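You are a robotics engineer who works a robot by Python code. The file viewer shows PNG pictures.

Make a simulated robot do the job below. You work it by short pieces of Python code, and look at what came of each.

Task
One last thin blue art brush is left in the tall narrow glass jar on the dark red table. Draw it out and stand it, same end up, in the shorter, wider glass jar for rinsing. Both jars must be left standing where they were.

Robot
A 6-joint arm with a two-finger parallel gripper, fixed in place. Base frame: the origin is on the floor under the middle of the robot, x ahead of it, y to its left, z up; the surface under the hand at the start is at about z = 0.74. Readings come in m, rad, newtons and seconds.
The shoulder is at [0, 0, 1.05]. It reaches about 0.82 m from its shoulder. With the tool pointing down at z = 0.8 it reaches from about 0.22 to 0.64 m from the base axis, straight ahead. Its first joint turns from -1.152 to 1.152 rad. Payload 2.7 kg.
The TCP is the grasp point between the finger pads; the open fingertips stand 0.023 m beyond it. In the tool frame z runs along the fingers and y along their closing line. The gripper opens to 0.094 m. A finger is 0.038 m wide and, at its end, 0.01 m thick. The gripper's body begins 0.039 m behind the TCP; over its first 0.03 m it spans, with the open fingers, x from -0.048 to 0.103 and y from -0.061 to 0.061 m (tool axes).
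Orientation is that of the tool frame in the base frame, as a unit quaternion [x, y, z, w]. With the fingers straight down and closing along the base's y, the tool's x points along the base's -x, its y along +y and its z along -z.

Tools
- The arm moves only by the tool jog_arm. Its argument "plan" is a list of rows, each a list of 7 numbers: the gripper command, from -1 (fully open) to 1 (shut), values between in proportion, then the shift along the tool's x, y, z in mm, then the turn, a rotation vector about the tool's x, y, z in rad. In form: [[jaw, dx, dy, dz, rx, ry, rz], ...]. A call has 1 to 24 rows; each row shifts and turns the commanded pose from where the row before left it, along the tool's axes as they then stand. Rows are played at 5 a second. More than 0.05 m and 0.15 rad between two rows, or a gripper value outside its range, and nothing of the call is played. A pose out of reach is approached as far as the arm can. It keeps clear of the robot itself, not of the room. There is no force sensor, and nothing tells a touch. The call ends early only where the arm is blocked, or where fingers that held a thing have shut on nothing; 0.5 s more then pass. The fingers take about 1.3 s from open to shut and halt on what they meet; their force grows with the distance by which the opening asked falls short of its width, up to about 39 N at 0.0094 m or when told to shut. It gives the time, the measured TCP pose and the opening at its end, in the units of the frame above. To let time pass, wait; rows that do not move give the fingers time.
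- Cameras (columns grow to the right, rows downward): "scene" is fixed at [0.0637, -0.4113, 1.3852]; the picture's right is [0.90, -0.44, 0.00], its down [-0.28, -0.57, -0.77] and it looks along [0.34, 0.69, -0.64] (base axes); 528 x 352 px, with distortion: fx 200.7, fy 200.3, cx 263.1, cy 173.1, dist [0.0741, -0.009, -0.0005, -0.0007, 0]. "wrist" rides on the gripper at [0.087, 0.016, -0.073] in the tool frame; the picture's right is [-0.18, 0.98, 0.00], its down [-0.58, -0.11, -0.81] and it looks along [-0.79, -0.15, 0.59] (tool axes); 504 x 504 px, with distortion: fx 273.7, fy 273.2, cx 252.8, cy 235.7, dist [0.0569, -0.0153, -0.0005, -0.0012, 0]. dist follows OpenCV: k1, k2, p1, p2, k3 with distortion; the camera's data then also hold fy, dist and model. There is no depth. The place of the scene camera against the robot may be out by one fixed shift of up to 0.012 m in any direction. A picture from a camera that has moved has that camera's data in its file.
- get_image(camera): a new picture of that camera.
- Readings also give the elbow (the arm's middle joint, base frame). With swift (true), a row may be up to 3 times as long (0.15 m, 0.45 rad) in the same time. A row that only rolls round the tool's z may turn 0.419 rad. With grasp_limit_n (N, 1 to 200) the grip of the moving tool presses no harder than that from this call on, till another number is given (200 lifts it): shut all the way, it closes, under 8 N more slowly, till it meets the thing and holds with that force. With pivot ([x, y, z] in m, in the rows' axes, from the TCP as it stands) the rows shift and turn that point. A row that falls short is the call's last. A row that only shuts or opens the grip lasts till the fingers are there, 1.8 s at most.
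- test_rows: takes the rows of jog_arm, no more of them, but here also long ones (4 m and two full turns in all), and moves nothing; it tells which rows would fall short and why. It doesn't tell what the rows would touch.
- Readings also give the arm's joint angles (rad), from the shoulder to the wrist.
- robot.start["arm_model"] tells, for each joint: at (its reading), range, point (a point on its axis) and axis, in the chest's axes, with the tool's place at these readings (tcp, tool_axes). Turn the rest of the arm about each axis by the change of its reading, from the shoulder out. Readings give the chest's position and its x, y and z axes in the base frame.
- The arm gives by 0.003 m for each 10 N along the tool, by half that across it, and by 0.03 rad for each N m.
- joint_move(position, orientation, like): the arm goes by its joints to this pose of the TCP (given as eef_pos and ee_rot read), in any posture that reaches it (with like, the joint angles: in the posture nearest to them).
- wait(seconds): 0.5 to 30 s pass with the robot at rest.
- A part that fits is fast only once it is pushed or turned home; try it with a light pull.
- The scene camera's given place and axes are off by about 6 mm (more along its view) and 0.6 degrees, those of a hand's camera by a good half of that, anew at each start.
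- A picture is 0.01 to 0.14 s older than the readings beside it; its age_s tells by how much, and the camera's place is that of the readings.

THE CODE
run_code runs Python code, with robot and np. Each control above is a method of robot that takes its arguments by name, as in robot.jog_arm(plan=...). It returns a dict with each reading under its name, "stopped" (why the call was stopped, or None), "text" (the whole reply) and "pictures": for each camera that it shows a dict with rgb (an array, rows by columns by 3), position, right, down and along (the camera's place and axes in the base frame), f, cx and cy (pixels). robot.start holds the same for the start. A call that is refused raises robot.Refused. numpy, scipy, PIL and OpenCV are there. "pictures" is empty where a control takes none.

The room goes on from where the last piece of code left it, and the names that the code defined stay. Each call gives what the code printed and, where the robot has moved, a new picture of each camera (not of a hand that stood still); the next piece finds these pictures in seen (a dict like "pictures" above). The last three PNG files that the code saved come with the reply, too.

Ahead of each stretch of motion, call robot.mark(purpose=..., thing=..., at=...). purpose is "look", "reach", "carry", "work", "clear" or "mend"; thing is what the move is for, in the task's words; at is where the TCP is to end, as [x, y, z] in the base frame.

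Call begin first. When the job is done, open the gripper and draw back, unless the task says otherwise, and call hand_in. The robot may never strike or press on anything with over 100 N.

Request:
begin()

```text
The code runs in /workdir/runs/start0.
clock: 0.0
eef_pos: [0.4223, 0.1449, 1.0883]
ee_rot: [0.0, 1.0, 0.0, 0.001]
gripper_width: 0.094
joint angles: [-0.44, 0.34, 0.0, 1.576, 0.0, 1.223, 0.44]
elbow: [0.1226, 0.0549, 1.3405]
chest position: [-0.0003, 0.0007, 1.0501]
chest axes: [[1.0, 0.0, 0.0], [0.0, 1.0, 0.0], [0.0, 0.0, 1.0]]
at 0 s; pictures: scene, wrist
```

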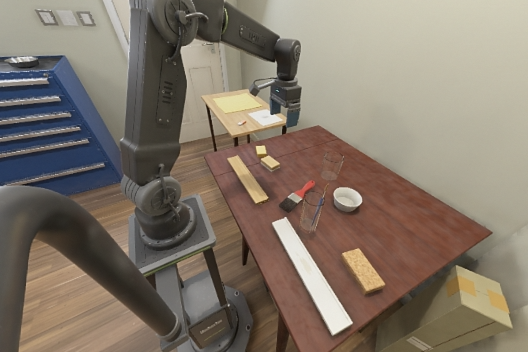

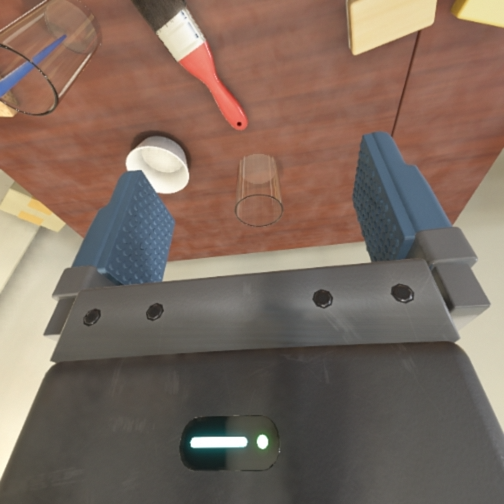

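```python
from PIL import Image
s=robot.start
print({k:v for k,v in s.items() if k not in('pictures',)})
for c,p in s['pictures'].items():
    print(c,{k:v for k,v in p.items() if k!='rgb'})
sc=s['pictures']['scene']['rgb']; wr=s['pictures']['wrist']['rgb']
Image.fromarray(sc).crop((280,135,380,245)).resize((1000,1100),Image.LANCZOS).save('a.png')
Image.fromarray(wr).crop((0,0,310,250)).resize((1240,1000),Image.LANCZOS).save('b.png')
Image.fromarray(sc).resize((1584,1056),Image.LANCZOS).save('c.png')
```

```text
{'stopped': None, 'text': 'clock: 0.0\neef_pos: [0.4223, 0.1449, 1.0883]\nee_rot: [0.0, 1.0, 0.0, 0.001]\ngripper_width: 0.094\njoint angles: [-0.44, 0.34, 0.0, 1.576, 0.0, 1.223, 0.44]\nelbow: [0.1226, 0.0549, 1.3405]\nchest position: [-0.0003, 0.0007, 1.0501]\nchest axes: [[1.0, 0.0, 0.0], [0.0, 1.0, 0.0], [0.0, 0.0, 1.0]]', 'clock': 0.0, 'eef_pos': [0.4223, 0.1449, 1.0883], 'ee_rot': [0.0, 1.0, 0.0, 0.001], 'gripper_width': 0.094, 'joint angles': [-0.44, 0.34, 0.0, 1.576, 0.0, 1.223, 0.44], 'elbow': [0.1226, 0.0549, 1.3405], 'chest position': [-0.0003, 0.0007, 1.0501], 'chest axes': [[1.0, 0.0, 0.0], [0.0, 1.0, 0.0], [0.0, 0.0, 1.0]], 'arm_model': {'at': [-0.4393, 0.34034, 0.0, 1.57638, -0.00017, 1.22348, 0.43895], 'range': [[-1.11701, 1.11701], [-1.46608, 2.05949], [0.0, 0.0], [0.03491, 2.56563], [-2.86234, 2.86234], [-2.00713, 2.00713], [-3.00197, 3.00197]], 'point': [[0.0, 0.0, -0.117], [0.0, 0.0, 0.0], [0.029, 0.0136, 0.0905], [0.1208, 0.0567, 0.2922], [0.2166, 0.1018, 0.284], [0.4226, 0.1448, 0.2102], [0.4226, 0.1449, 0.1452]], 'axis': [[0.0, 0.0, -1.0], [-0.4253, 0.9051, 0.0], [0.0, 0.0, 0.0], [-0.4253, 0.9051, 0.0], [0.8514, 0.4001, -0.3392], [-0.4253, 0.905, -0.0001], [0.0013, 0.0004, -1.0]], 'slides': [False, False, False, False, False, False, False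], 'tcp': [0.4228, 0.1449, 0.0382], 'tool_axes': [[-1.0, -0.0003, -0.0013], [-0.0003, 1.0, 0.0004], [0.0013, 0.0004, -1.0]]}}
scene {'position': array([ 0.0637, -0.4113,  1.3852]), 'right': array([ 0.8969, -0.4422,  0.    ]), 'down': array([-0.283 , -0.5741, -0.7683]), 'along': array([ 0.3397,  0.6891, -0.6401]), 'f': 200.7, 'cx': 263.1, 'cy': 173.1, 'fy': 200.3, 'dist': array([ 0.0741, -0.009 , -0.0005, -0.0007,  0.    ]), 'model': 'radial', 'age_s': 0.023}
wrist {'position': array([0.3359, 0.162 , 1.161 ]), 'right': array([0.1836, 0.983 , 0.0014]), 'down': array([ 0.5792, -0.1094,  0.8079]), 'along': array([ 0.7942, -0.1475, -0.5894]), 'f': 273.7, 'cx': 252.8, 'cy': 235.7, 'fy': 273.2, 'dist': array([ 0.0569, -0.0153, -0.0005, -0.0012,  0.    ]), 'model': 'radial', 'age_s': 0.025}
at 0 s; pictures: a.png, b.png, c.png
```

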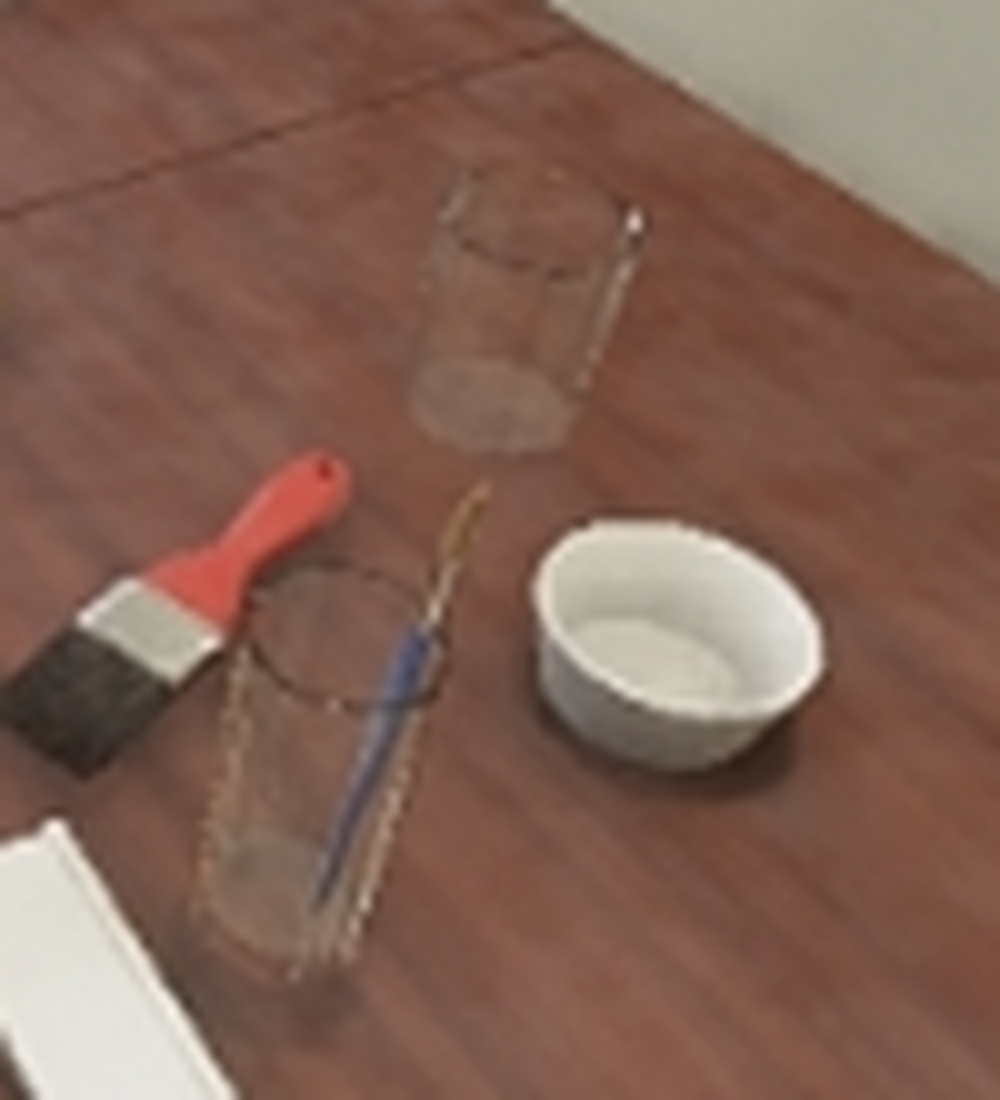

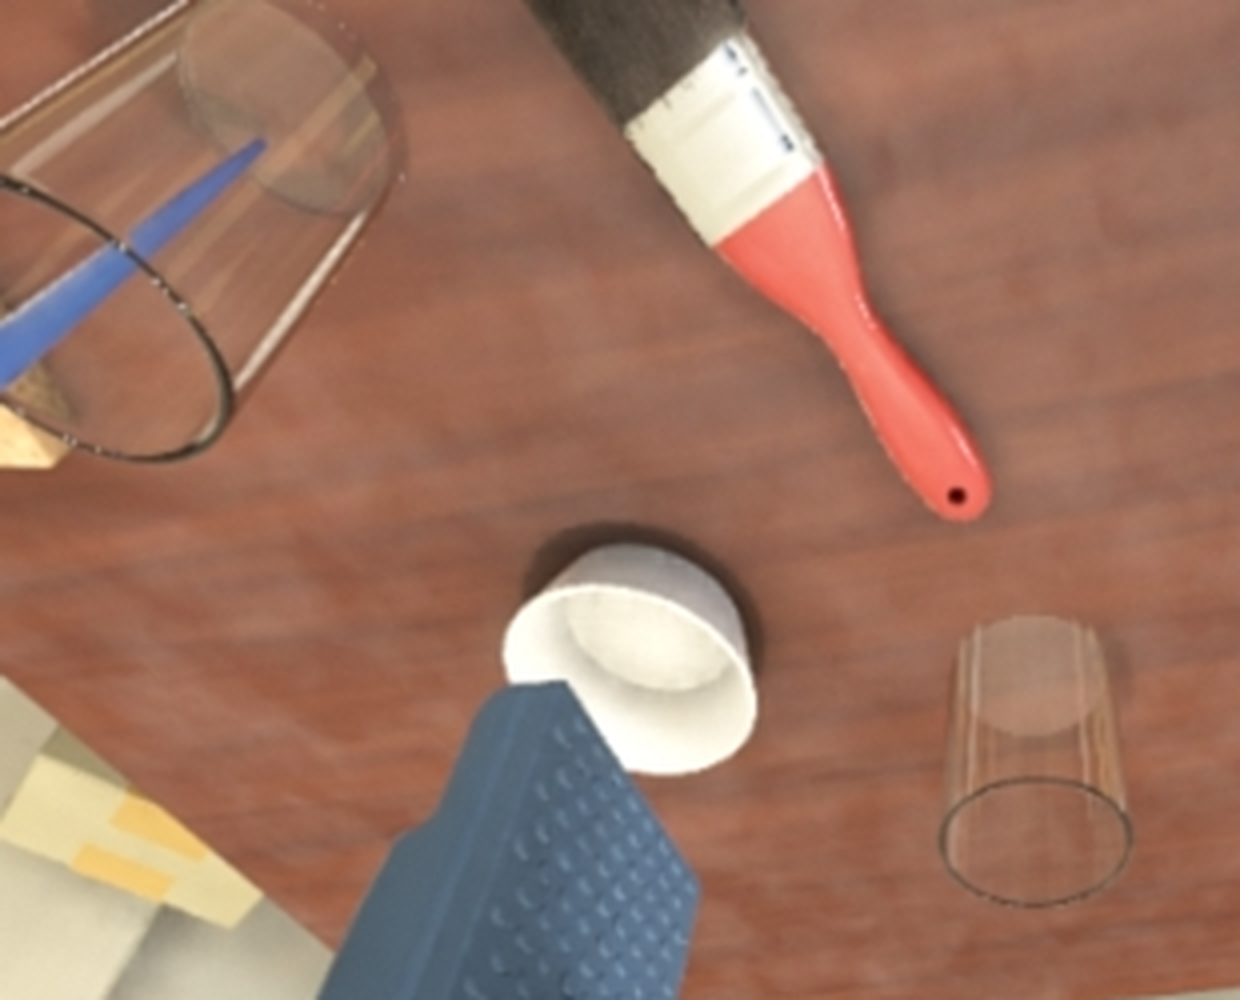

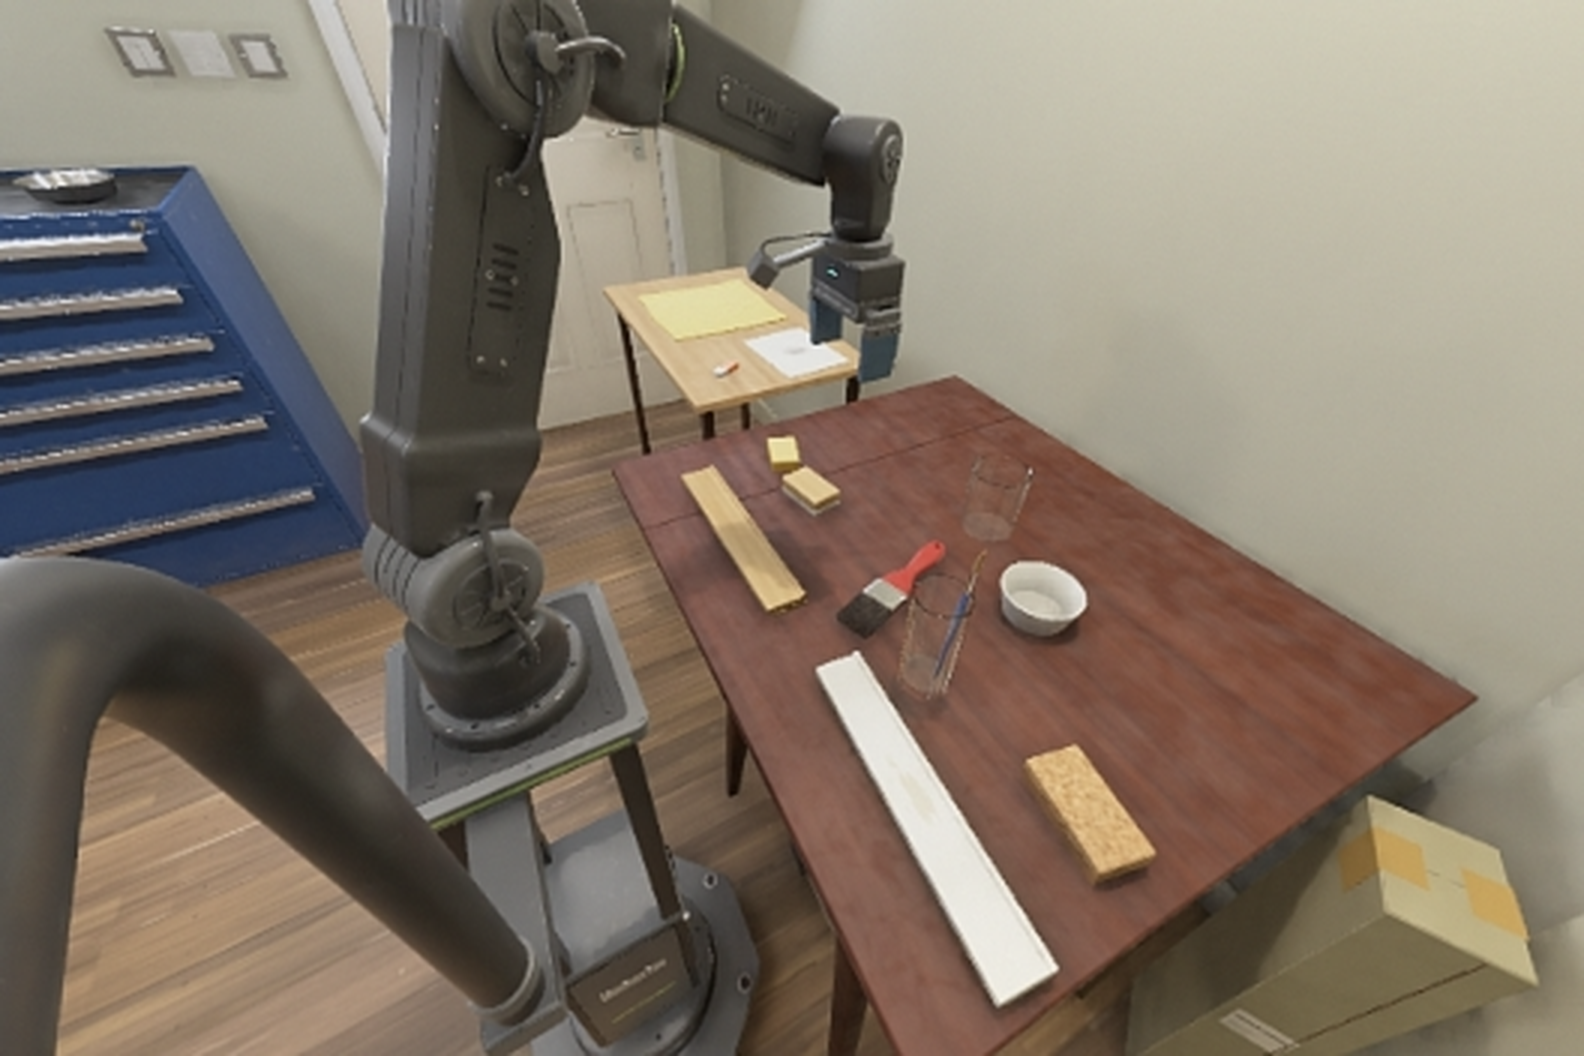

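```python
import cv2
from scipy.spatial.transform import Rotation as R
from scipy.optimize import least_squares
def K(p): return np.array([[p['f'],0,p['cx']],[0,p['fy'],p['cy']],[0,0,1.]])
def Rm(p): return np.array([p['right'],p['down'],p['along']])
def ray(p,u,v):
    x=cv2.undistortPoints(np.array([[[u,v]]],float),K(p),np.array(p['dist'],float))[0,0]
    d=Rm(p).T@np.array([x[0],x[1],1]); return np.array(p['position'],float),d/np.linalg.norm(d)
def proj(p,X):
    X=np.atleast_2d(X).astype(float); Xc=(X-p['position'])@Rm(p).T
    return cv2.projectPoints(Xc,np.zeros(3),np.zeros(3),K(p),np.array(p['dist'],float))[0][:,0]
def onz(p,u,v,z):
    o,d=ray(p,u,v); return o+d*(z-o[2])/d[2]
def tri(*obs):
    A=np.zeros((3,3));b=np.zeros(3);rs=[ray(*o) for o in obs]
    for o,d in rs:
        M=np.eye(3)-np.outer(d,d);A+=M;b+=M@o
    X=np.linalg.solve(A,b)
    return X.round(4),[round(float(np.linalg.norm(np.cross(X-o,d))),4) for o,d in rs]
S0=s['pictures']['scene'];W0=s['pictures']['wrist']
a=lambda x,y:(S0,280+x/10-.5,135+y/10-.5)
b=lambda x,y:(W0,x/4-.5,y/4-.5)
print('hole',tri(a(326,468),b(957,495)))
print('brush tip',tri(a(320,905),b(263,143)))
print('wide bottom',tri(a(495,405),b(1033,675)))
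print('wide rim',tri(a(541,220),b(1035,842)))
print('tall bottom',tri(a(280,895),b(285,100)))
print('ferrule corners',tri(a(78,622),b(745,30)),tri(a(180,688),b(625,130)),tri(a(222,640),b(712,245)),tri(a(138,578),b(822,165)))
print('bowl rim',tri(a(678,620),b(630,678)))
```

```text
hole (array([0.5648, 0.0982, 0.773 ]), [0.0025, 0.0025])
brush tip (array([ 0.4262, -0.0855,  0.7587]), [0.0021, 0.0021])
wide bottom (array([0.6705, 0.1095, 0.7598]), [0.0009, 0.0009])
wide rim (array([0.6668, 0.1098, 0.8674]), [0.0019, 0.0019])
tall bottom (array([ 0.4183, -0.0734,  0.7547]), [0.0025, 0.0025])
ferrule corners (array([0.421 , 0.0711, 0.7646]), [0.005, 0.005]) (array([0.4397, 0.0247, 0.7602]), [0.0031, 0.0031]) (array([0.4712, 0.0386, 0.7616]), [0.0044, 0.0044]) (array([0.456 , 0.0815, 0.7657]), [0.0036, 0.0036])
bowl rim (array([ 0.6137, -0.0545,  0.7933]), [0.0009, 0.0009])
at 0 s; pictures: none, as the robot has not moved
```

```python
def fitcircle(obs,x0):
    def res(q):
        r=[]
        for p,u,v in obs:
            X=onz(p,u,v,q[2]); r.append(np.hypot(X[0]-q[0],X[1]-q[1])-q[3])
        return r
    o=least_squares(res,x0);return o.x.round(4),np.abs(o.fun).max().round(4)
tall=[a(*q) for q in [(250,600),(280,573),(330,563),(380,574),(420,600),(445,650),(435,692),(400,706),(350,708),(300,692),(265,660),(247,625)]]+[b(*q) for q in [(5,182),(60,207),(120,247),(180,302),(215,355),(227,400),(215,435),(165,459),(110,454),(65,438),(10,402)]]
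print(fitcircle(tall,[.42,-.08,.88,.03]))
wide=[a(*q) for q in [(445,215),(470,245),(510,265),(560,275),(610,262),(637,225),(610,190),(550,170),(490,168),(455,185)]]+[b(*q) for q in [(941,842),(960,803),(1000,783),(1035,779),(1080,786),(1120,812),(1131,842),(1115,877),(1075,900),(1035,906),(990,898),(955,876)]]
print(fitcircle(wide,[.67,.11,.87,.04]))
for z in (.88,.9,.92,.94,.96,.98):
    print(z,onz(*a(488,483),z).round(4),onz(*a(420,635),z).round(4),onz(*b(0,358),z).round(4))
```

```text
(array([ 0.4195, -0.0737,  0.895 ,  0.0319]), np.float64(0.0028))
(array([0.6656, 0.1104, 0.8698, 0.0395]), np.float64(0.0048))
0.88 [ 0.5229 -0.0242  0.88  ] [ 0.4514 -0.0743  0.88  ] [ 0.4295 -0.1065  0.88  ]
0.9 [ 0.5047 -0.0395  0.9   ] [ 0.436  -0.0876  0.9   ] [ 0.4228 -0.0874  0.9   ]
0.92 [ 0.4865 -0.0548  0.92  ] [ 0.4207 -0.101   0.92  ] [ 0.4161 -0.0683  0.92  ]
0.94 [ 0.4684 -0.0702  0.94  ] [ 0.4053 -0.1143  0.94  ] [ 0.4095 -0.0492  0.94  ]
0.96 [ 0.4502 -0.0855  0.96  ] [ 0.39   -0.1276  0.96  ] [ 0.4028 -0.03    0.96  ]
0.98 [ 0.432  -0.1008  0.98  ] [ 0.3746 -0.141   0.98  ] [ 0.3962 -0.0109  0.98  ]
at 0 s; pictures: none, as the robot has not moved
```

```python
def plane(o1,o2):
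    o,d1=ray(*o1);_,d2=ray(*o2);n=np.cross(d1,d2);return o,n/np.linalg.norm(n)
def onplane(ob,pl):
    o,d=ray(*ob);return o+d*((pl[0]-o)@pl[1])/(d@pl[1])
pw=plane(b(263,143),b(0,358))
for q in [(320,905),(345,835),(375,750),(405,672),(420,635),(445,575),(470,520),(488,483)]:
    print(q,onplane(a(*q),pw).round(4))
ps=plane(a(320,905),a(488,483));print(ps[1]@pw[1])
im=Image.fromarray(sc).crop((305,175,340,235)).resize((700,1200),Image.BICUBIC);im.save('a.png')
im=Image.fromarray(wr).crop((0,0,110,125)).resize((1100,1250),Image.BICUBIC);im.save('b.png')
```

```text
(320, 905) [ 0.4272 -0.0824  0.753 ]
(345, 835) [ 0.4265 -0.0864  0.7996]
(375, 750) [ 0.4258 -0.0906  0.851 ]
(405, 672) [ 0.4253 -0.0949  0.8946]
(420, 635) [ 0.4252 -0.0971  0.9141]
(445, 575) [ 0.425  -0.1005  0.9442]
(470, 520) [ 0.425  -0.104   0.9705]
(488, 483) [ 0.4251 -0.1066  0.9875]
-0.327021389462754
at 0 s; pictures: a.png, b.png
```

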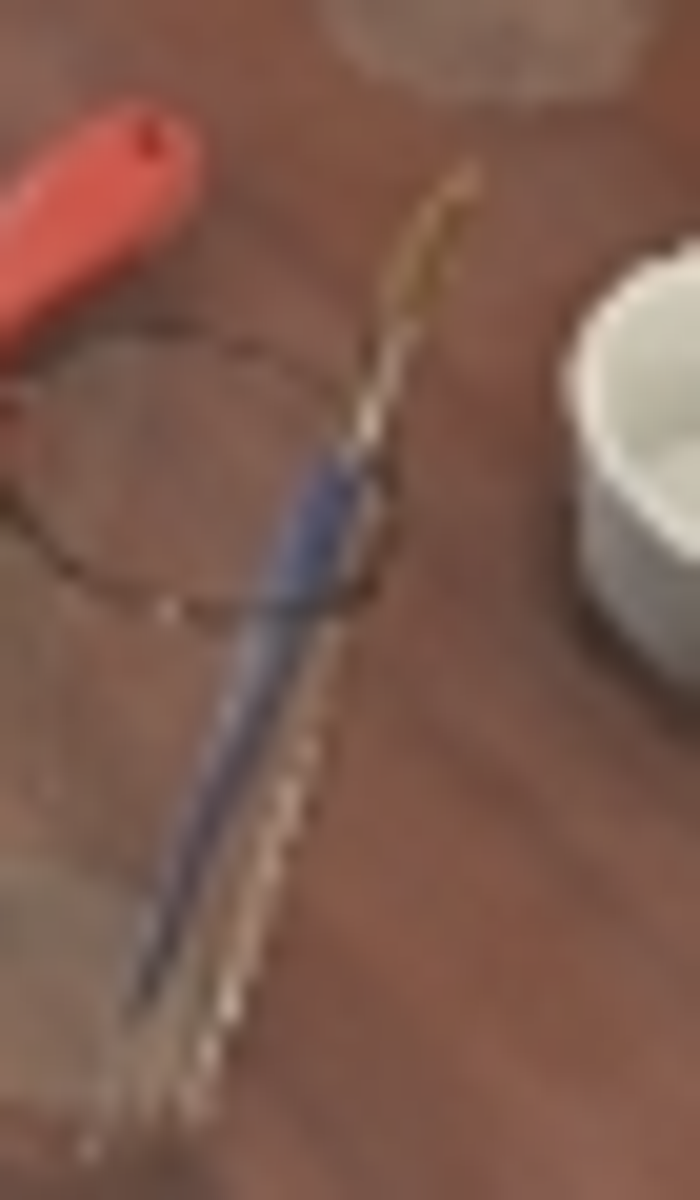

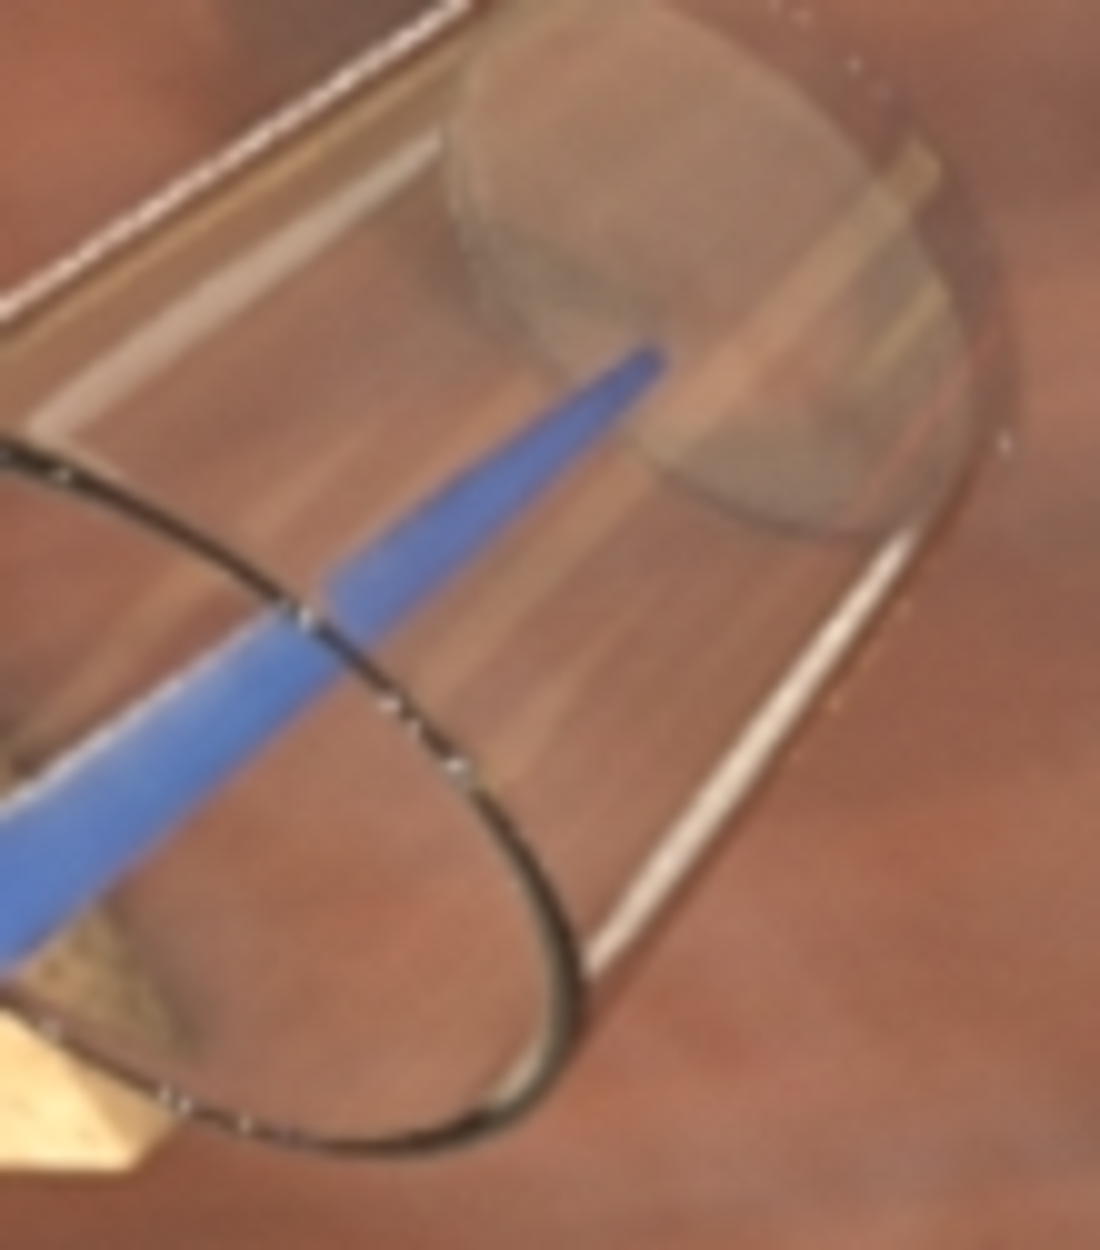

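```python
am=s['arm_model'];CH=np.array(s['chest position'])
def fk(q,pts=False):
    T=np.eye(4);P=[]
    for i in range(7):
        ax=np.array(am['axis'][i]);p=np.array(am['point'][i])
        P.append(T[:3,:3]@p+T[:3,3]+CH)
        if np.linalg.norm(ax)<.5: continue
        r=R.from_rotvec(ax/np.linalg.norm(ax)*(q[i]-am['at'][i])).as_matrix()
        M=np.eye(4);M[:3,:3]=r;M[:3,3]=p-r@p;T=T@M
    X=T[:3,:3]@np.array(am['tcp'])+T[:3,3]+CH
    Ro=R.from_matrix(T[:3,:3]@np.array(am['tool_axes']).T)
    return (X,Ro,P) if pts else (X,Ro)
def ik(X,Ro,q0):
    def res(q):
        x,r=fk(q);return np.r_[(x-X)*5,(r*Ro.inv()).as_rotvec(),(q-q0)*1e-4]
    o=least_squares(res,q0);return o.x,np.abs(o.fun[:6]).max()
def yaw_at(X): return np.arctan2(X[1],X[0])+np.arcsin(0.0487/np.hypot(X[0],X[1]))
R0=R.from_quat([0,1,0,0])
def ori(yaw,th,roll=0): return R.from_euler('z',yaw)*R.from_euler('y',-th)*R0*R.from_euler('z',roll)
q0=np.array(am['at'])
for th in (35,45,55,65):
    print(th)
    for X in ([.425,-.099,.932],[.425,-.115,1.10],[.666,.08,1.09],[.666,.08,.932]):
        X=np.array(X);q,e=ik(X,ori(yaw_at(X),np.radians(th)),np.array([-yaw_at(X),.3,0,1.6,0,.5,0]));print(X,q.round(2),round(e,4),np.degrees(yaw_at(X)).round(1))
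```

```text
35
[ 0.425 -0.099  0.932] [ 0.12  0.39  0.    2.22 -0.02 -0.08  0.01] 0.0 -6.7
[ 0.425 -0.115  1.1  ] [ 0.16  0.05 -0.    2.01  0.    0.46 -0.  ] 0.0 -8.8
[0.666 0.08  1.09 ] [-0.19  0.8   0.    0.92  0.    0.81 -0.  ] 0.0 11.0
[0.666 0.08  0.932] [-0.19  0.97 -0.    1.13  0.    0.44 -0.  ] 0.0 11.0
45
[ 0.425 -0.099  0.932] [ 0.12  0.41  0.    2.3  -0.01 -0.35  0.  ] 0.0 -6.7
[ 0.425 -0.115  1.1  ] [ 0.16  0.01 -0.    2.13  0.01  0.22 -0.01] 0.0 -8.8
[0.666 0.08  1.09 ] [-0.19  0.72  0.    1.13  0.    0.51 -0.  ] 0.0 11.0
[0.666 0.08  0.932] [-0.19  0.93  0.    1.28  0.01  0.15 -0.01] 0.0 11.0
55
[ 0.425 -0.099  0.932] [ 0.12  0.45  0.    2.37 -0.   -0.64  0.  ] 0.0 -6.7
[ 0.425 -0.115  1.1  ] [ 0.16 -0.01 -0.    2.24 -0.05 -0.05  0.05] 0.0 -8.8
[0.666 0.08  1.09 ] [-0.19  0.67 -0.    1.28  0.01  0.23 -0.01] 0.0 11.0
[0.666 0.08  0.932] [-0.19  0.92 -0.    1.39 -0.01 -0.12  0.01] 0.0 11.0
65
[ 0.425 -0.099  0.932] [ 0.12  0.53 -0.    2.41 -0.   -0.93  0.  ] 0.0 -6.7
[ 0.425 -0.115  1.1  ] [ 0.16  0.    0.    2.32 -0.01 -0.31  0.01] 0.0 -8.8
[0.666 0.08  1.09 ] [-0.19  0.65 -0.    1.41 -0.03 -0.05  0.03] 0.0 11.0
[0.666 0.08  0.932] [-0.19  0.93 -0.    1.46 -0.   -0.38  0.  ] 0.0 11.0
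at 0 s; pictures: none, as the robot has not moved
```

```python
TH=np.radians(50)
def rows_from(cur,poses,jaws):
    X,Ro=cur;rows=[]
    for (x,r),j in zip(poses,jaws):
        rows.append([float(j),*(Ro.inv().apply(x-X)*1000).tolist(),*(Ro.inv()*r).as_rotvec().tolist()]);X,Ro=x,r
    return rows
def pose(r): return np.array(r['eef_pos']),R.from_quat(r['ee_rot'])
def ease(n):
    t=np.arange(1,n+1)/n;return t*t*(3-2*t)
B0=np.array([.4268,-.083,.755]);B1=np.array([.425,-.1055,.9875]);ub=(B1-B0)/np.linalg.norm(B1-B0)
G=B0+ub*(.931-B0[2])/ub[2]
def roll_for(yaw,th,u):
    M=ori(yaw,th).as_matrix(); return np.arctan((M[:,1]@u)/(M[:,0]@u))
yg=yaw_at(G);rg=roll_for(yg,TH,ub);print(G,np.degrees([yg,rg]),ori(yg,TH,rg).as_matrix()[:,1]@ub)
PRE=G-0.065*np.array([np.cos(yg),np.sin(yg),0])+[0,0,.025]
cur=pose(s)
poses=[];jaws=[]
y0=0.0
for e in ease(12):
    x=cur[0]+(PRE-cur[0])*e+np.array([-.02,0,.01])*4*e*(1-e)
    # arm plane follows the point; the last joint unwinds on the way
    yw=yaw_at(x); poses.append((x,ori(yw,TH*e,yaw_at(cur[0])*(1-e)+rg*e)));jaws.append(-1+0.9*e)
rows=rows_from(cur,poses,jaws)
print(np.round(rows,3));print([round(np.linalg.norm(r[4:]),3) for r in rows])
print(robot.test_rows(plan=rows)['text'])
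```

```text
[ 0.42543742 -0.10003226  0.931     ] [-6.83365468  7.19435824] -2.7385838463550955e-17
[[-9.8200e-01  2.7550e+00 -4.6670e+00  1.8260e+00 -7.0000e-03 -1.4000e-02
   1.0000e-03]
 [-9.3300e-01  7.3540e+00 -1.2946e+01  5.0180e+00 -1.9000e-02 -4.4000e-02
   3.0000e-03]
 [-8.5900e-01  1.0490e+01 -1.9735e+01  7.2220e+00 -2.5000e-02 -6.7000e-02
   7.0000e-03]
 [-7.6700e-01  1.2103e+01 -2.5073e+01  8.4790e+00 -2.5000e-02 -8.7000e-02
   1.4000e-02]
 [-6.6100e-01  1.2296e+01 -2.8907e+01  9.1360e+00 -1.9000e-02 -1.0200e-01
   2.1000e-02]
 [-5.5000e-01  1.1366e+01 -3.1105e+01  9.6390e+00 -7.0000e-03 -1.1100e-01
   2.7000e-02]
 [-4.3900e-01  9.7880e+00 -3.1481e+01  1.0277e+01  7.0000e-03 -1.1400e-01
   2.9000e-02]
 [-3.3300e-01  8.0840e+00 -2.9874e+01  1.0957e+01  1.9000e-02 -1.0900e-01
   2.6000e-02]
 [-2.4100e-01  6.5760e+00 -2.6241e+01  1.1163e+01  2.5000e-02 -9.6000e-02
   2.0000e-02]
 [-1.6700e-01  5.2080e+00 -2.0709e+01  1.0177e+01  2.5000e-02 -7.7000e-02
   1.3000e-02]
 [-1.1800e-01  3.6090e+00 -1.3511e+01  7.4400e+00  1.9000e-02 -5.1000e-02
   6.0000e-03]
 [-1.0000e-01  1.3810e+00 -4.8280e+00  2.8400e+00  7.0000e-03 -1.8000e-02
   2.0000e-03]]
[np.float64(0.015), np.float64(0.048), np.float64(0.072), np.float64(0.091), np.float64(0.105), np.float64(0.114), np.float64(0.117), np.float64(0.113), np.float64(0.102), np.float64(0.082), np.float64(0.054), np.float64(0.02)]
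every row is in reach
at 0 s; pictures: scene, wrist
```

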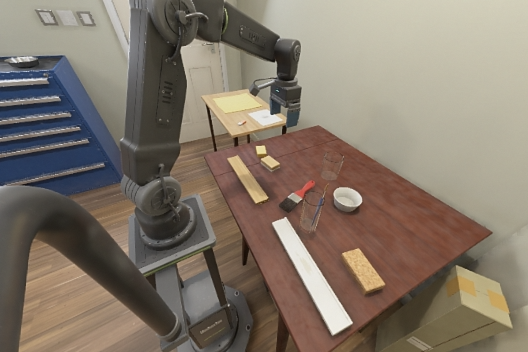

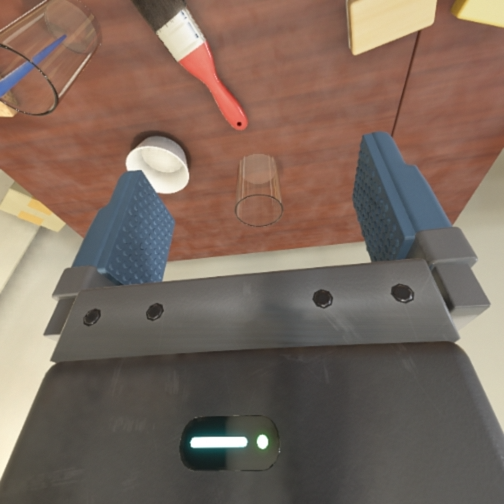

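```python
robot.mark(purpose="reach",thing="thin blue art brush",at=G.round(4).tolist())
r=robot.jog_arm(plan=rows);print(r['text']);cmd=poses[-1];print(cmd[0],cmd[1].as_quat())
```

```text
clock: 2.8
eef_pos: [0.3613, -0.0931, 0.956]
ee_rot: [0.111, 0.9, 0.002, 0.421]
gripper_width: 0.0521
joint angles: [0.12, 0.223, 0.0, 2.557, -0.003, -0.51, 0.129]
elbow: [0.0994, -0.016, 1.3571]
joints allow a turn about the tool's z of: [2.793, -3.142]
chest position: [-0.0003, 0.0007, 1.0501]
chest axes: [[1.0, 0.0, 0.0], [0.0, 1.0, 0.0], [0.0, 0.0, 1.0]]
[ 0.36089919 -0.09229809  0.956     ] [0.11067104 0.89952528 0.00133029 0.42261617]
at 3 s; pictures: scene, wrist
```

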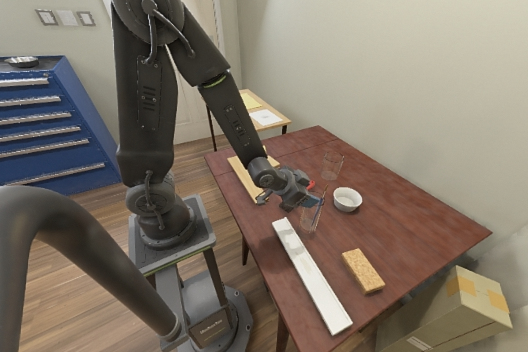

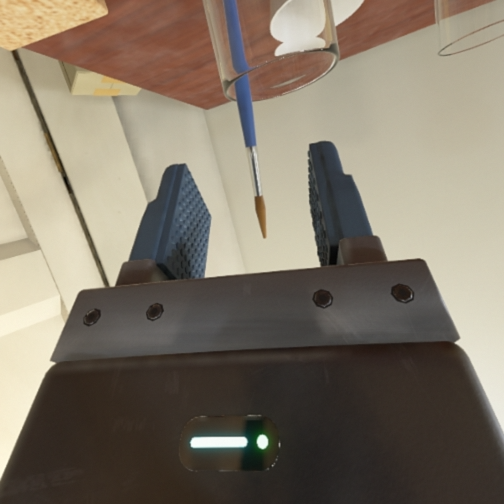

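```python
W1=seen['wrist'];S1=seen['scene']
from PIL import ImageDraw
def show(p,box,k,name,pts=()):
    im=Image.fromarray(p['rgb']).crop(box).resize(((box[2]-box[0])*k,(box[3]-box[1])*k),Image.BICUBIC);d=ImageDraw.Draw(im)
    for X in pts:
        for u,v in proj(p,X):
            x=(u+.5-box[0])*k;y=(v+.5-box[1])*k;d.ellipse((x-2,y-2,x+2,y+2),fill=(0,255,0))
    im.save(name)
def circ(c,n=24):
    t=np.arange(n)*2*np.pi/n;return np.c_[c[0]+c[3]*np.cos(t),c[1]+c[3]*np.sin(t),np.full(n,c[2])]
CT=[0.4195,-0.0737,0.895,0.0319];CW=[0.6656,0.1104,0.8698,0.0395]
show(W1,(170,0,370,250),5,'a.png',[circ(CT),B0+np.outer(np.linspace(0,1,12),B1-B0)])
show(W1,(404,0,504,80),10,'b.png',[circ(CW)])
```

```text
at 3 s; pictures: a.png, b.png
```

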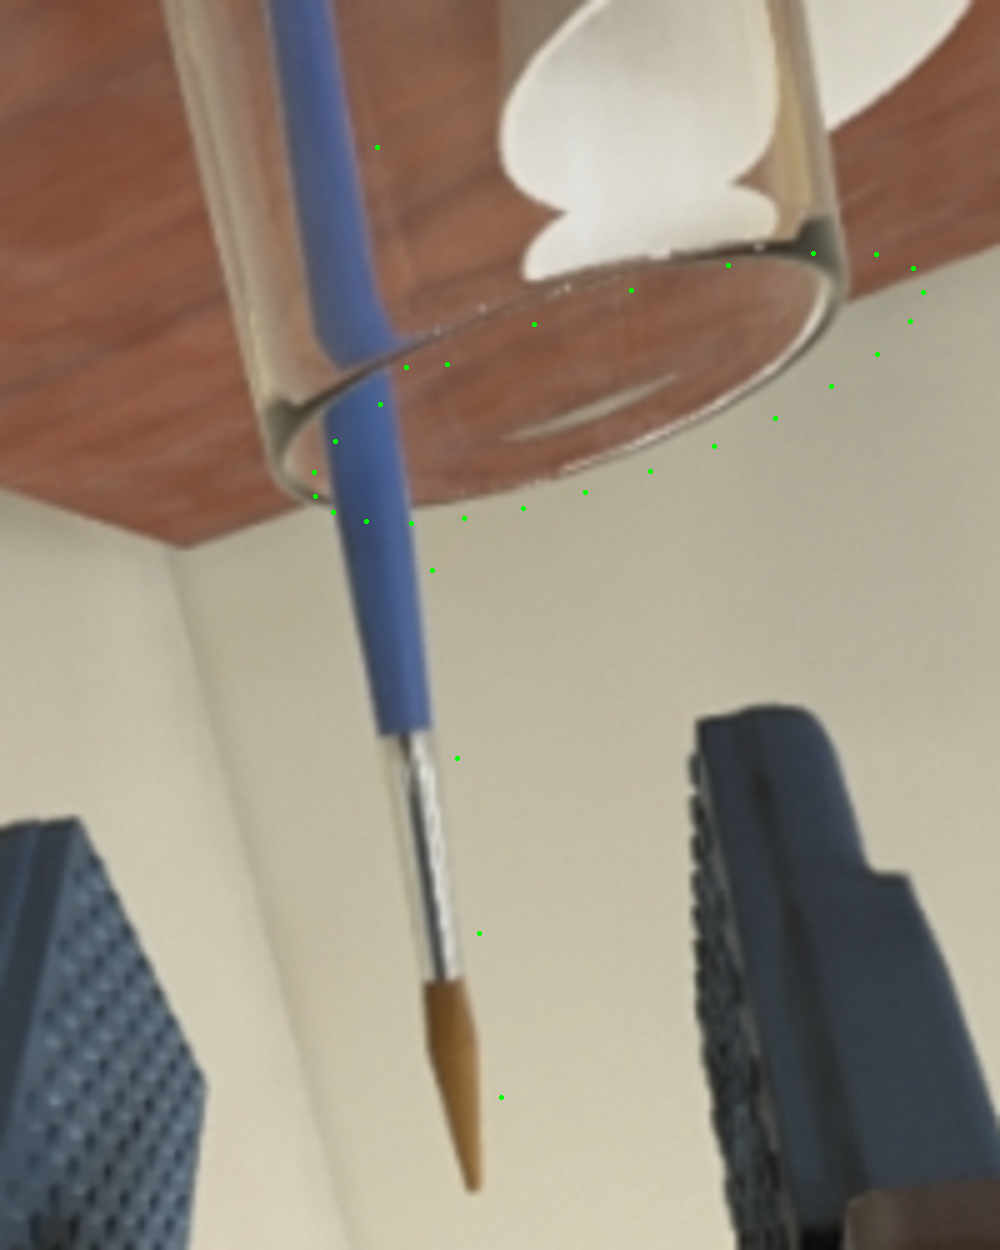

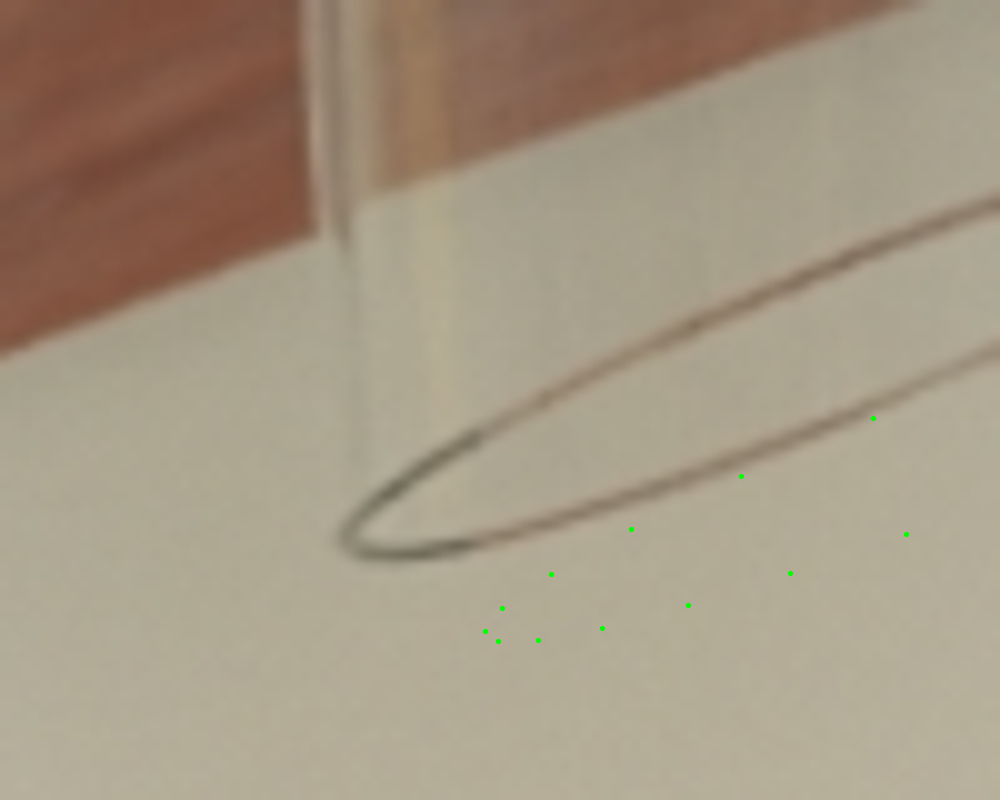

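```python
show(W1,(100,120,400,300),4,'a.png')
show(S0,(330,215,510,305),7,'b.png')
show(W1,(0,0,140,70),8,'c.png')
```

```text
at 3 s; pictures: a.png, b.png, c.png
```

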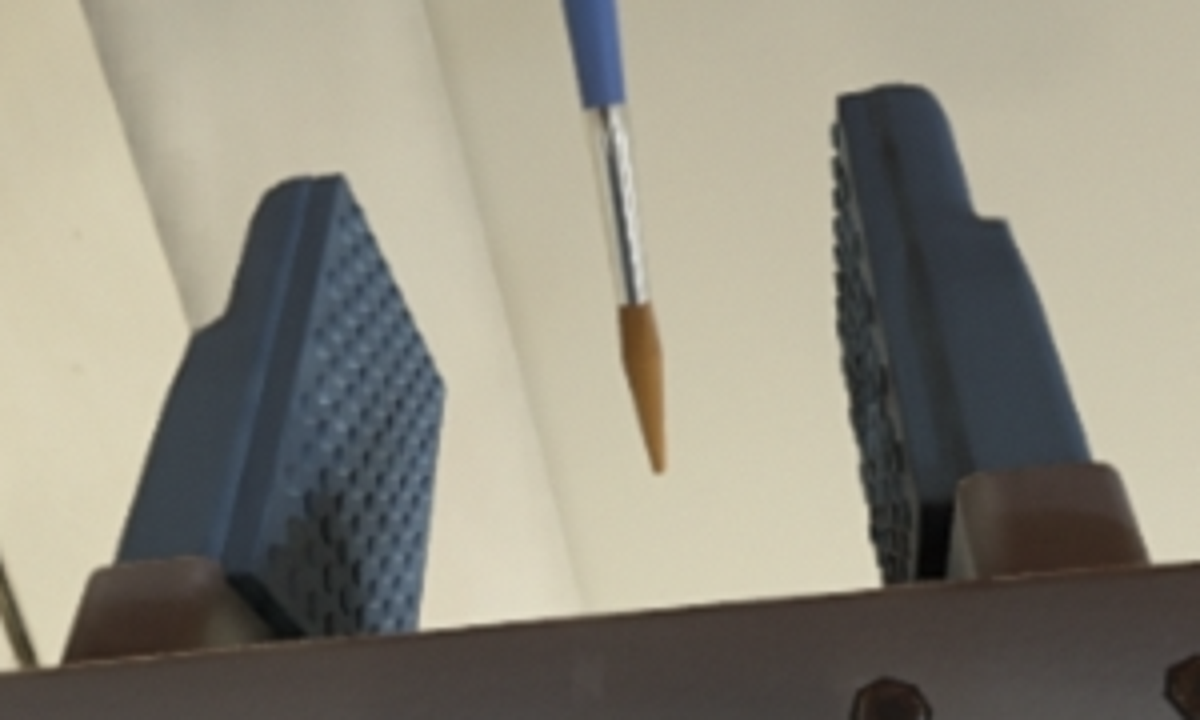

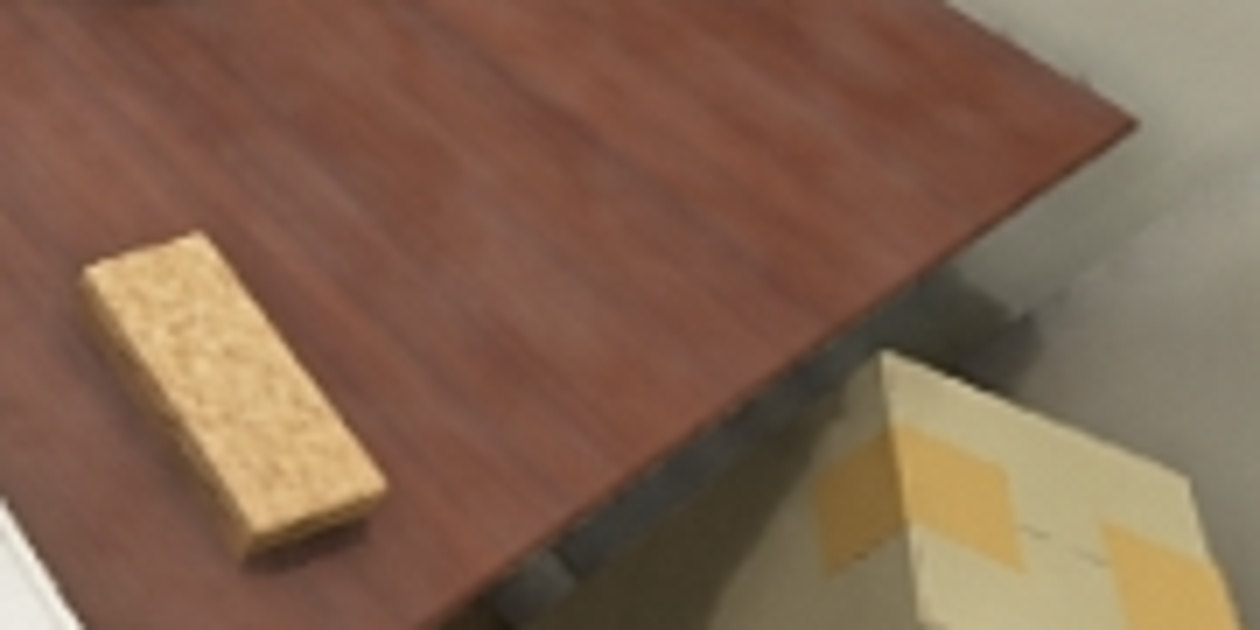

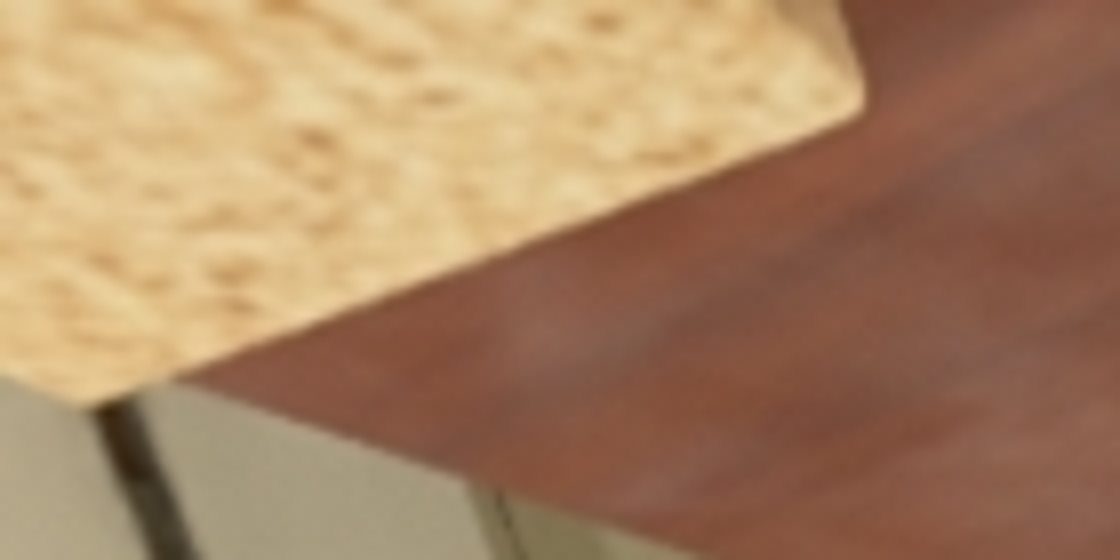

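```python
def px(n,x0,y0,k): return lambda x,y:(n,x0+x/k-.5,y0+y/k-.5)
A=px('S0',280,135,10);Bq=px('W0',0,0,4);C=px('W1',170,0,5);D=px('W1',404,0,10);E=px('W1',100,120,4);F=px('S0',330,215,7);H=px('W1',0,0,8);A2=px('S0',305,175,20);B2=px('W0',0,0,10)
cams={'S0':S0,'W0':W0,'W1':W1};tp={'W0':pose(s),'W1':pose(r)}
def adj(p,d):
    M=Rm(p);q=dict(p);q['position']=np.array(p['position'])+M.T@d[:3]
    M2=R.from_rotvec(d[3:]).as_matrix()@M;q['right'],q['down'],q['along']=M2;return q
pts={'hole':[A(326,468),Bq(957,495)],
 'tcorner':[F(1140,122),C(187,549)],
 'sp1':[F(199,232),H(868,108),Bq(55,468)],'sp2':[F(387,487),H(85,408)],
 'f2':[A(180,688),Bq(625,130)],'f3':[A(222,640),Bq(712,245)],'f4':[A(138,578),Bq(822,165)],
 'wbot':[A(495,405),Bq(1033,675)],
 'btop':[A2(473,165),C(474,1190)],'bf0':[A2(343,460),C(405,731)],'bf1':[A2(405,320),C(443,981)],'bbot':[A2(135,1020),B2(660,350)]}
rims={'tall':[('S0',)+o[1:] if o[0] is S0 else ('W0',)+o[1:] for o in tall]+[C(*q) for q in [(278,465),(330,398),(440,335),(560,290),(660,260),(760,250),(835,280),(800,350),(700,418),(600,460),(500,490),(430,505),(310,497)]],
 'wide':[('S0',)+o[1:] if o[0] is S0 else ('W0',)+o[1:] for o in wide]+[D(*q) for q in [(345,538),(400,485),(480,435),(700,323),(900,238),(990,205),(400,556),(480,543),(700,475),(900,398),(990,355)]]}
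fing=[(E(343,175),[.019,-.0261,.023]),(E(839,97),[.019,.0261,.023]),(E(445,385),[-.019,-.0261,.023]),(Bq(566,681),[.019,-.047,.023]),(Bq(700,885),[-.019,-.047,.023]),(('W0',362,134.5),[.019,.047,.023])]
line=[C(372,505),C(390,620),B2(0,900),B2(200,745),A2(280,610)]
def solve():
    names=list(pts)
    x0=np.r_[np.zeros(12),CT,CW,np.concatenate([tri(*[(cams[o[0]],)+o[1:] for o in pts[n]])[0] for n in names])]
    def res(x,v=False):
        cs={n:adj(p,x[:6] if n[0]=='S' else x[6:12]) for n,p in cams.items()}
        out=list(x[:3]/.007)+list(x[3:6]/.008)+list(x[6:9]/.003)+list(x[9:12]/.005)
        P={n:x[20+3*i:23+3*i] for i,n in enumerate(names)}
        for n in names:
            for c,u,w in pts[n]:
                e=proj(cs[c],P[n])[0]-[u,w]
                sg=(0.7 if c[0]=='S' else 1.2)*(2.5 if n in('bbot','wbot','f2','f3','f4','sp1','sp2') else 1)
                out+=list(e/sg)
                if v:print(n,c,e.round(1),P[n].round(4))
        for n,c4 in (('tall',x[12:16]),('wide',x[16:20])):
            pr={c:proj(cs[c],circ(c4,180)) for c in cs};es=[]
            for c,u,w in rims[n]:
                q=pr[c];q2=np.roll(q,-1,0);d=q2-q;t=np.clip((([u,w]-q)*d).sum(1)/(d*d).sum(1),0,1);dd=q+t[:,None]*d-[u,w];i=np.argmin((dd**2).sum(1))
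                es.append((d[i,0]*dd[i,1]-d[i,1]*dd[i,0])/np.linalg.norm(d[i]))
            out+=list(np.array(es)/1.0)
            if v:print(n,c4.round(4),np.round(es,1))
        for (c,u,w),T in fing:
            e=proj(cs[c],tp[c][0]+tp[c][1].apply(T))[0]-[u,w];out+=list(e/3)
            if v:print('fing',e.round(1))
        u_=P['btop']-P['bbot'];u_/=np.linalg.norm(u_)
        for n in('bf0','bf1'): out+=list(np.cross(P[n]-P['bbot'],u_)/.0003)
        for c,u,w in line:
            o,d=ray(cs[c],u,w);n=np.cross(d,u_);n/=np.linalg.norm(n);out.append((P['bbot']-o)@n/(.0025 if c[0]=='S' else .001))
        if v: return cs,P,u_
        return np.array(out)
    o=least_squares(res,x0,loss='soft_l1',x_scale=.01,diff_step=None,jac='3-point');print(o.x[:12].round(4))
    return (o.x,)+res(o.x,True)
x,cs,P,u_=solve();print(u_)
```

```text
[ 0.0015  0.0013  0.0108  0.0099 -0.0115 -0.0041 -0.0015 -0.0003 -0.0036
 -0.     -0.0018  0.0012]
hole S0 [ 0.1 -0.1] [0.5754 0.0941 0.7562]
hole W0 [ 0.  -0.2] [0.5754 0.0941 0.7562]
tcorner S0 [ 0. -0.] [ 0.9794 -0.3764  0.7395]
tcorner W1 [-0.1 -0. ] [ 0.9794 -0.3764  0.7395]
sp1 S0 [ 0.3 -0.3] [ 0.5025 -0.2338  0.7667]
sp1 W1 [-0.  -0.1] [ 0.5025 -0.2338  0.7667]
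sp1 W0 [-0.1 -0.3] [ 0.5025 -0.2338  0.7667]
sp2 S0 [ 0.3 -0.5] [ 0.4846 -0.3429  0.7661]
sp2 W1 [-0.4 -0.2] [ 0.4846 -0.3429  0.7661]
f2 S0 [-0.2  0.1] [0.4432 0.0184 0.7497]
f2 W0 [-0.   0.2] [0.4432 0.0184 0.7497]
f3 S0 [ 0.4 -0.2] [0.477  0.0324 0.75  ]
f3 W0 [ 0.  -0.4] [0.477  0.0324 0.75  ]
f4 S0 [-0.1  0. ] [0.4614 0.0764 0.7524]
f4 W0 [-0.   0.1] [0.4614 0.0764 0.7524]
wbot S0 [-0.3  0.3] [0.6857 0.1065 0.7396]
wbot W0 [0.  0.5] [0.6857 0.1065 0.7396]
btop S0 [-0.7  0.7] [ 0.427  -0.1118  0.9783]
btop W1 [-0.   0.4] [ 0.427  -0.1118  0.9783]
bf0 S0 [ 0.4 -0.7] [ 0.4266 -0.1064  0.9173]
bf0 W1 [-0.  -0.2] [ 0.4266 -0.1064  0.9173]
bf1 S0 [ 0.  -0.4] [ 0.4269 -0.1092  0.949 ]
bf1 W1 [-0.1 -0.1] [ 0.4269 -0.1092  0.949 ]
bbot S0 [-0.7 -0.4] [ 0.4257 -0.0916  0.7522]
bbot W0 [-0.8 -1.1] [ 0.4257 -0.0916  0.7522]
tall [ 0.4219 -0.08    0.8891  0.031 ] [-0.2 -0.2 -0.3 -0.3 -0.2 -0.3 -1.  -0.5 -0.2 -0.1  0.3 -0.  -0.7  0.1
  0.5 -0.  -0.2 -0.3  0.3  0.2 -0.2 -0.3  0.7 -0.   0.3  0.4  0.5 -0.5
 -0.6  0.4  0.5 -0.2 -0.1 -0.2 -0.6  0.3]
wide [0.6854 0.1065 0.8498 0.0412] [-0.5 -0.   0.1  0.2  1.   0.4 -0.2 -0.2 -0.5 -0.6  0.2 -0.2 -0.1  0.1
  0.3  0.3  0.2 -0.  -0.2 -0.2  0.   0.1 -0.2 -0.1  0.  -0.  -0.1 -0.1
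  0.2  0.  -0.  -0.2  0.1]
fing [0.  0.7]
fing [-2.8  1.5]
fing [1.  3.1]
fing [ 0.2 -3.9]
fing [ 1.8 -1.1]
fing [ 0.  -3.4]
[ 0.00615185 -0.08883269  0.99602756]
at 3 s; pictures: none, as the robot has not moved
```

```python
ub=u_.copy();G=P['bf0']+ub*(.9262-P['bf0'][2])/ub[2]+[-.0005,.0008,0]
TH2=np.radians(60);yg=yaw_at(G);rg2=roll_for(yg,TH2,ub);print(G,np.degrees([yg,rg2]))
poses=[]
for e in ease(7):
    x_=cmd[0]+(G-cmd[0])*e;poses.append((x_,ori(yaw_at(x_),TH+(TH2-TH)*e,rg+(rg2-rg)*e)))
rows=rows_from(cmd,poses,-.1+.4*ease(7))
t=robot.test_rows(plan=rows)['text'];print(t)
if 'every row' in t:
    robot.mark(purpose="reach",thing="thin blue art brush",at=G.round(4).tolist())
    r2=robot.jog_arm(plan=rows);print(r2['text']);cmd=poses[-1];print(cmd[0],cmd[1].as_quat())
```

```text
[ 0.42620299 -0.10635114  0.9262    ] [-7.64578355  5.71515647]
every row is in reach
clock: 4.7
eef_pos: [0.4266, -0.1071, 0.9257]
ee_rot: [0.102, 0.86, -0.007, 0.499]
gripper_width: 0.0339
joint angles: [0.134, 0.511, 0.0, 2.381, -0.003, -0.798, 0.105]
elbow: [0.1781, -0.0228, 1.315]
joints allow a turn about the tool's z of: [2.793, -2.967]
chest position: [-0.0003, 0.0007, 1.0501]
chest axes: [[1.0, 0.0, 0.0], [0.0, 1.0, 0.0], [0.0, 0.0, 1.0]]
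[ 0.42620299 -0.10635114  0.9262    ] [ 0.10074664  0.8601454  -0.00842355  0.49992904]
at 5 s; pictures: scene, wrist
```

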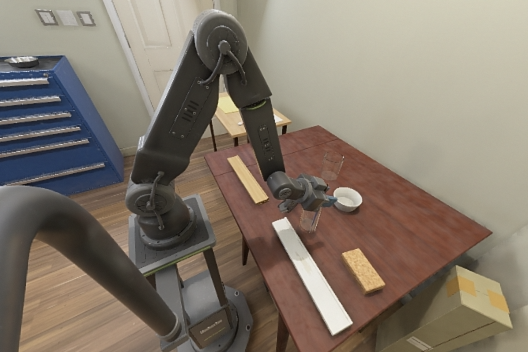

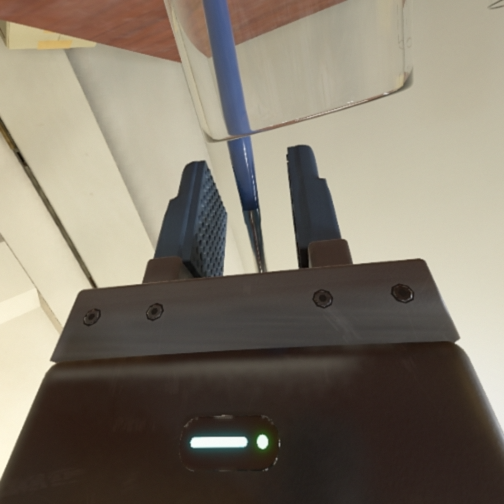

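```python
W2=seen['wrist'];W2a=adj(W2,x[6:12])
show(W2a,(150,60,430,290),4,'a.png',[circ(x[12:16]),P['bf0']+np.outer(np.arange(-5,4)*.01,ub)])
X2,R2=pose(r2)
bf,e=tri((cs['W1'],)+pts['bf0'][1][1:],(W2a,251,210),(cs['S0'],)+pts['bf0'][0][1:]);print(bf,e,R2.inv().apply(bf-X2),proj(W2a,P['bf0']))
```

```text
[ 0.4237 -0.1064  0.9183] [0.001, 0.0019, 0.002] [ 0.00787992 -0.00050901  0.00114359] [[249.60072365 201.84265232]]
at 5 s; pictures: a.png
```

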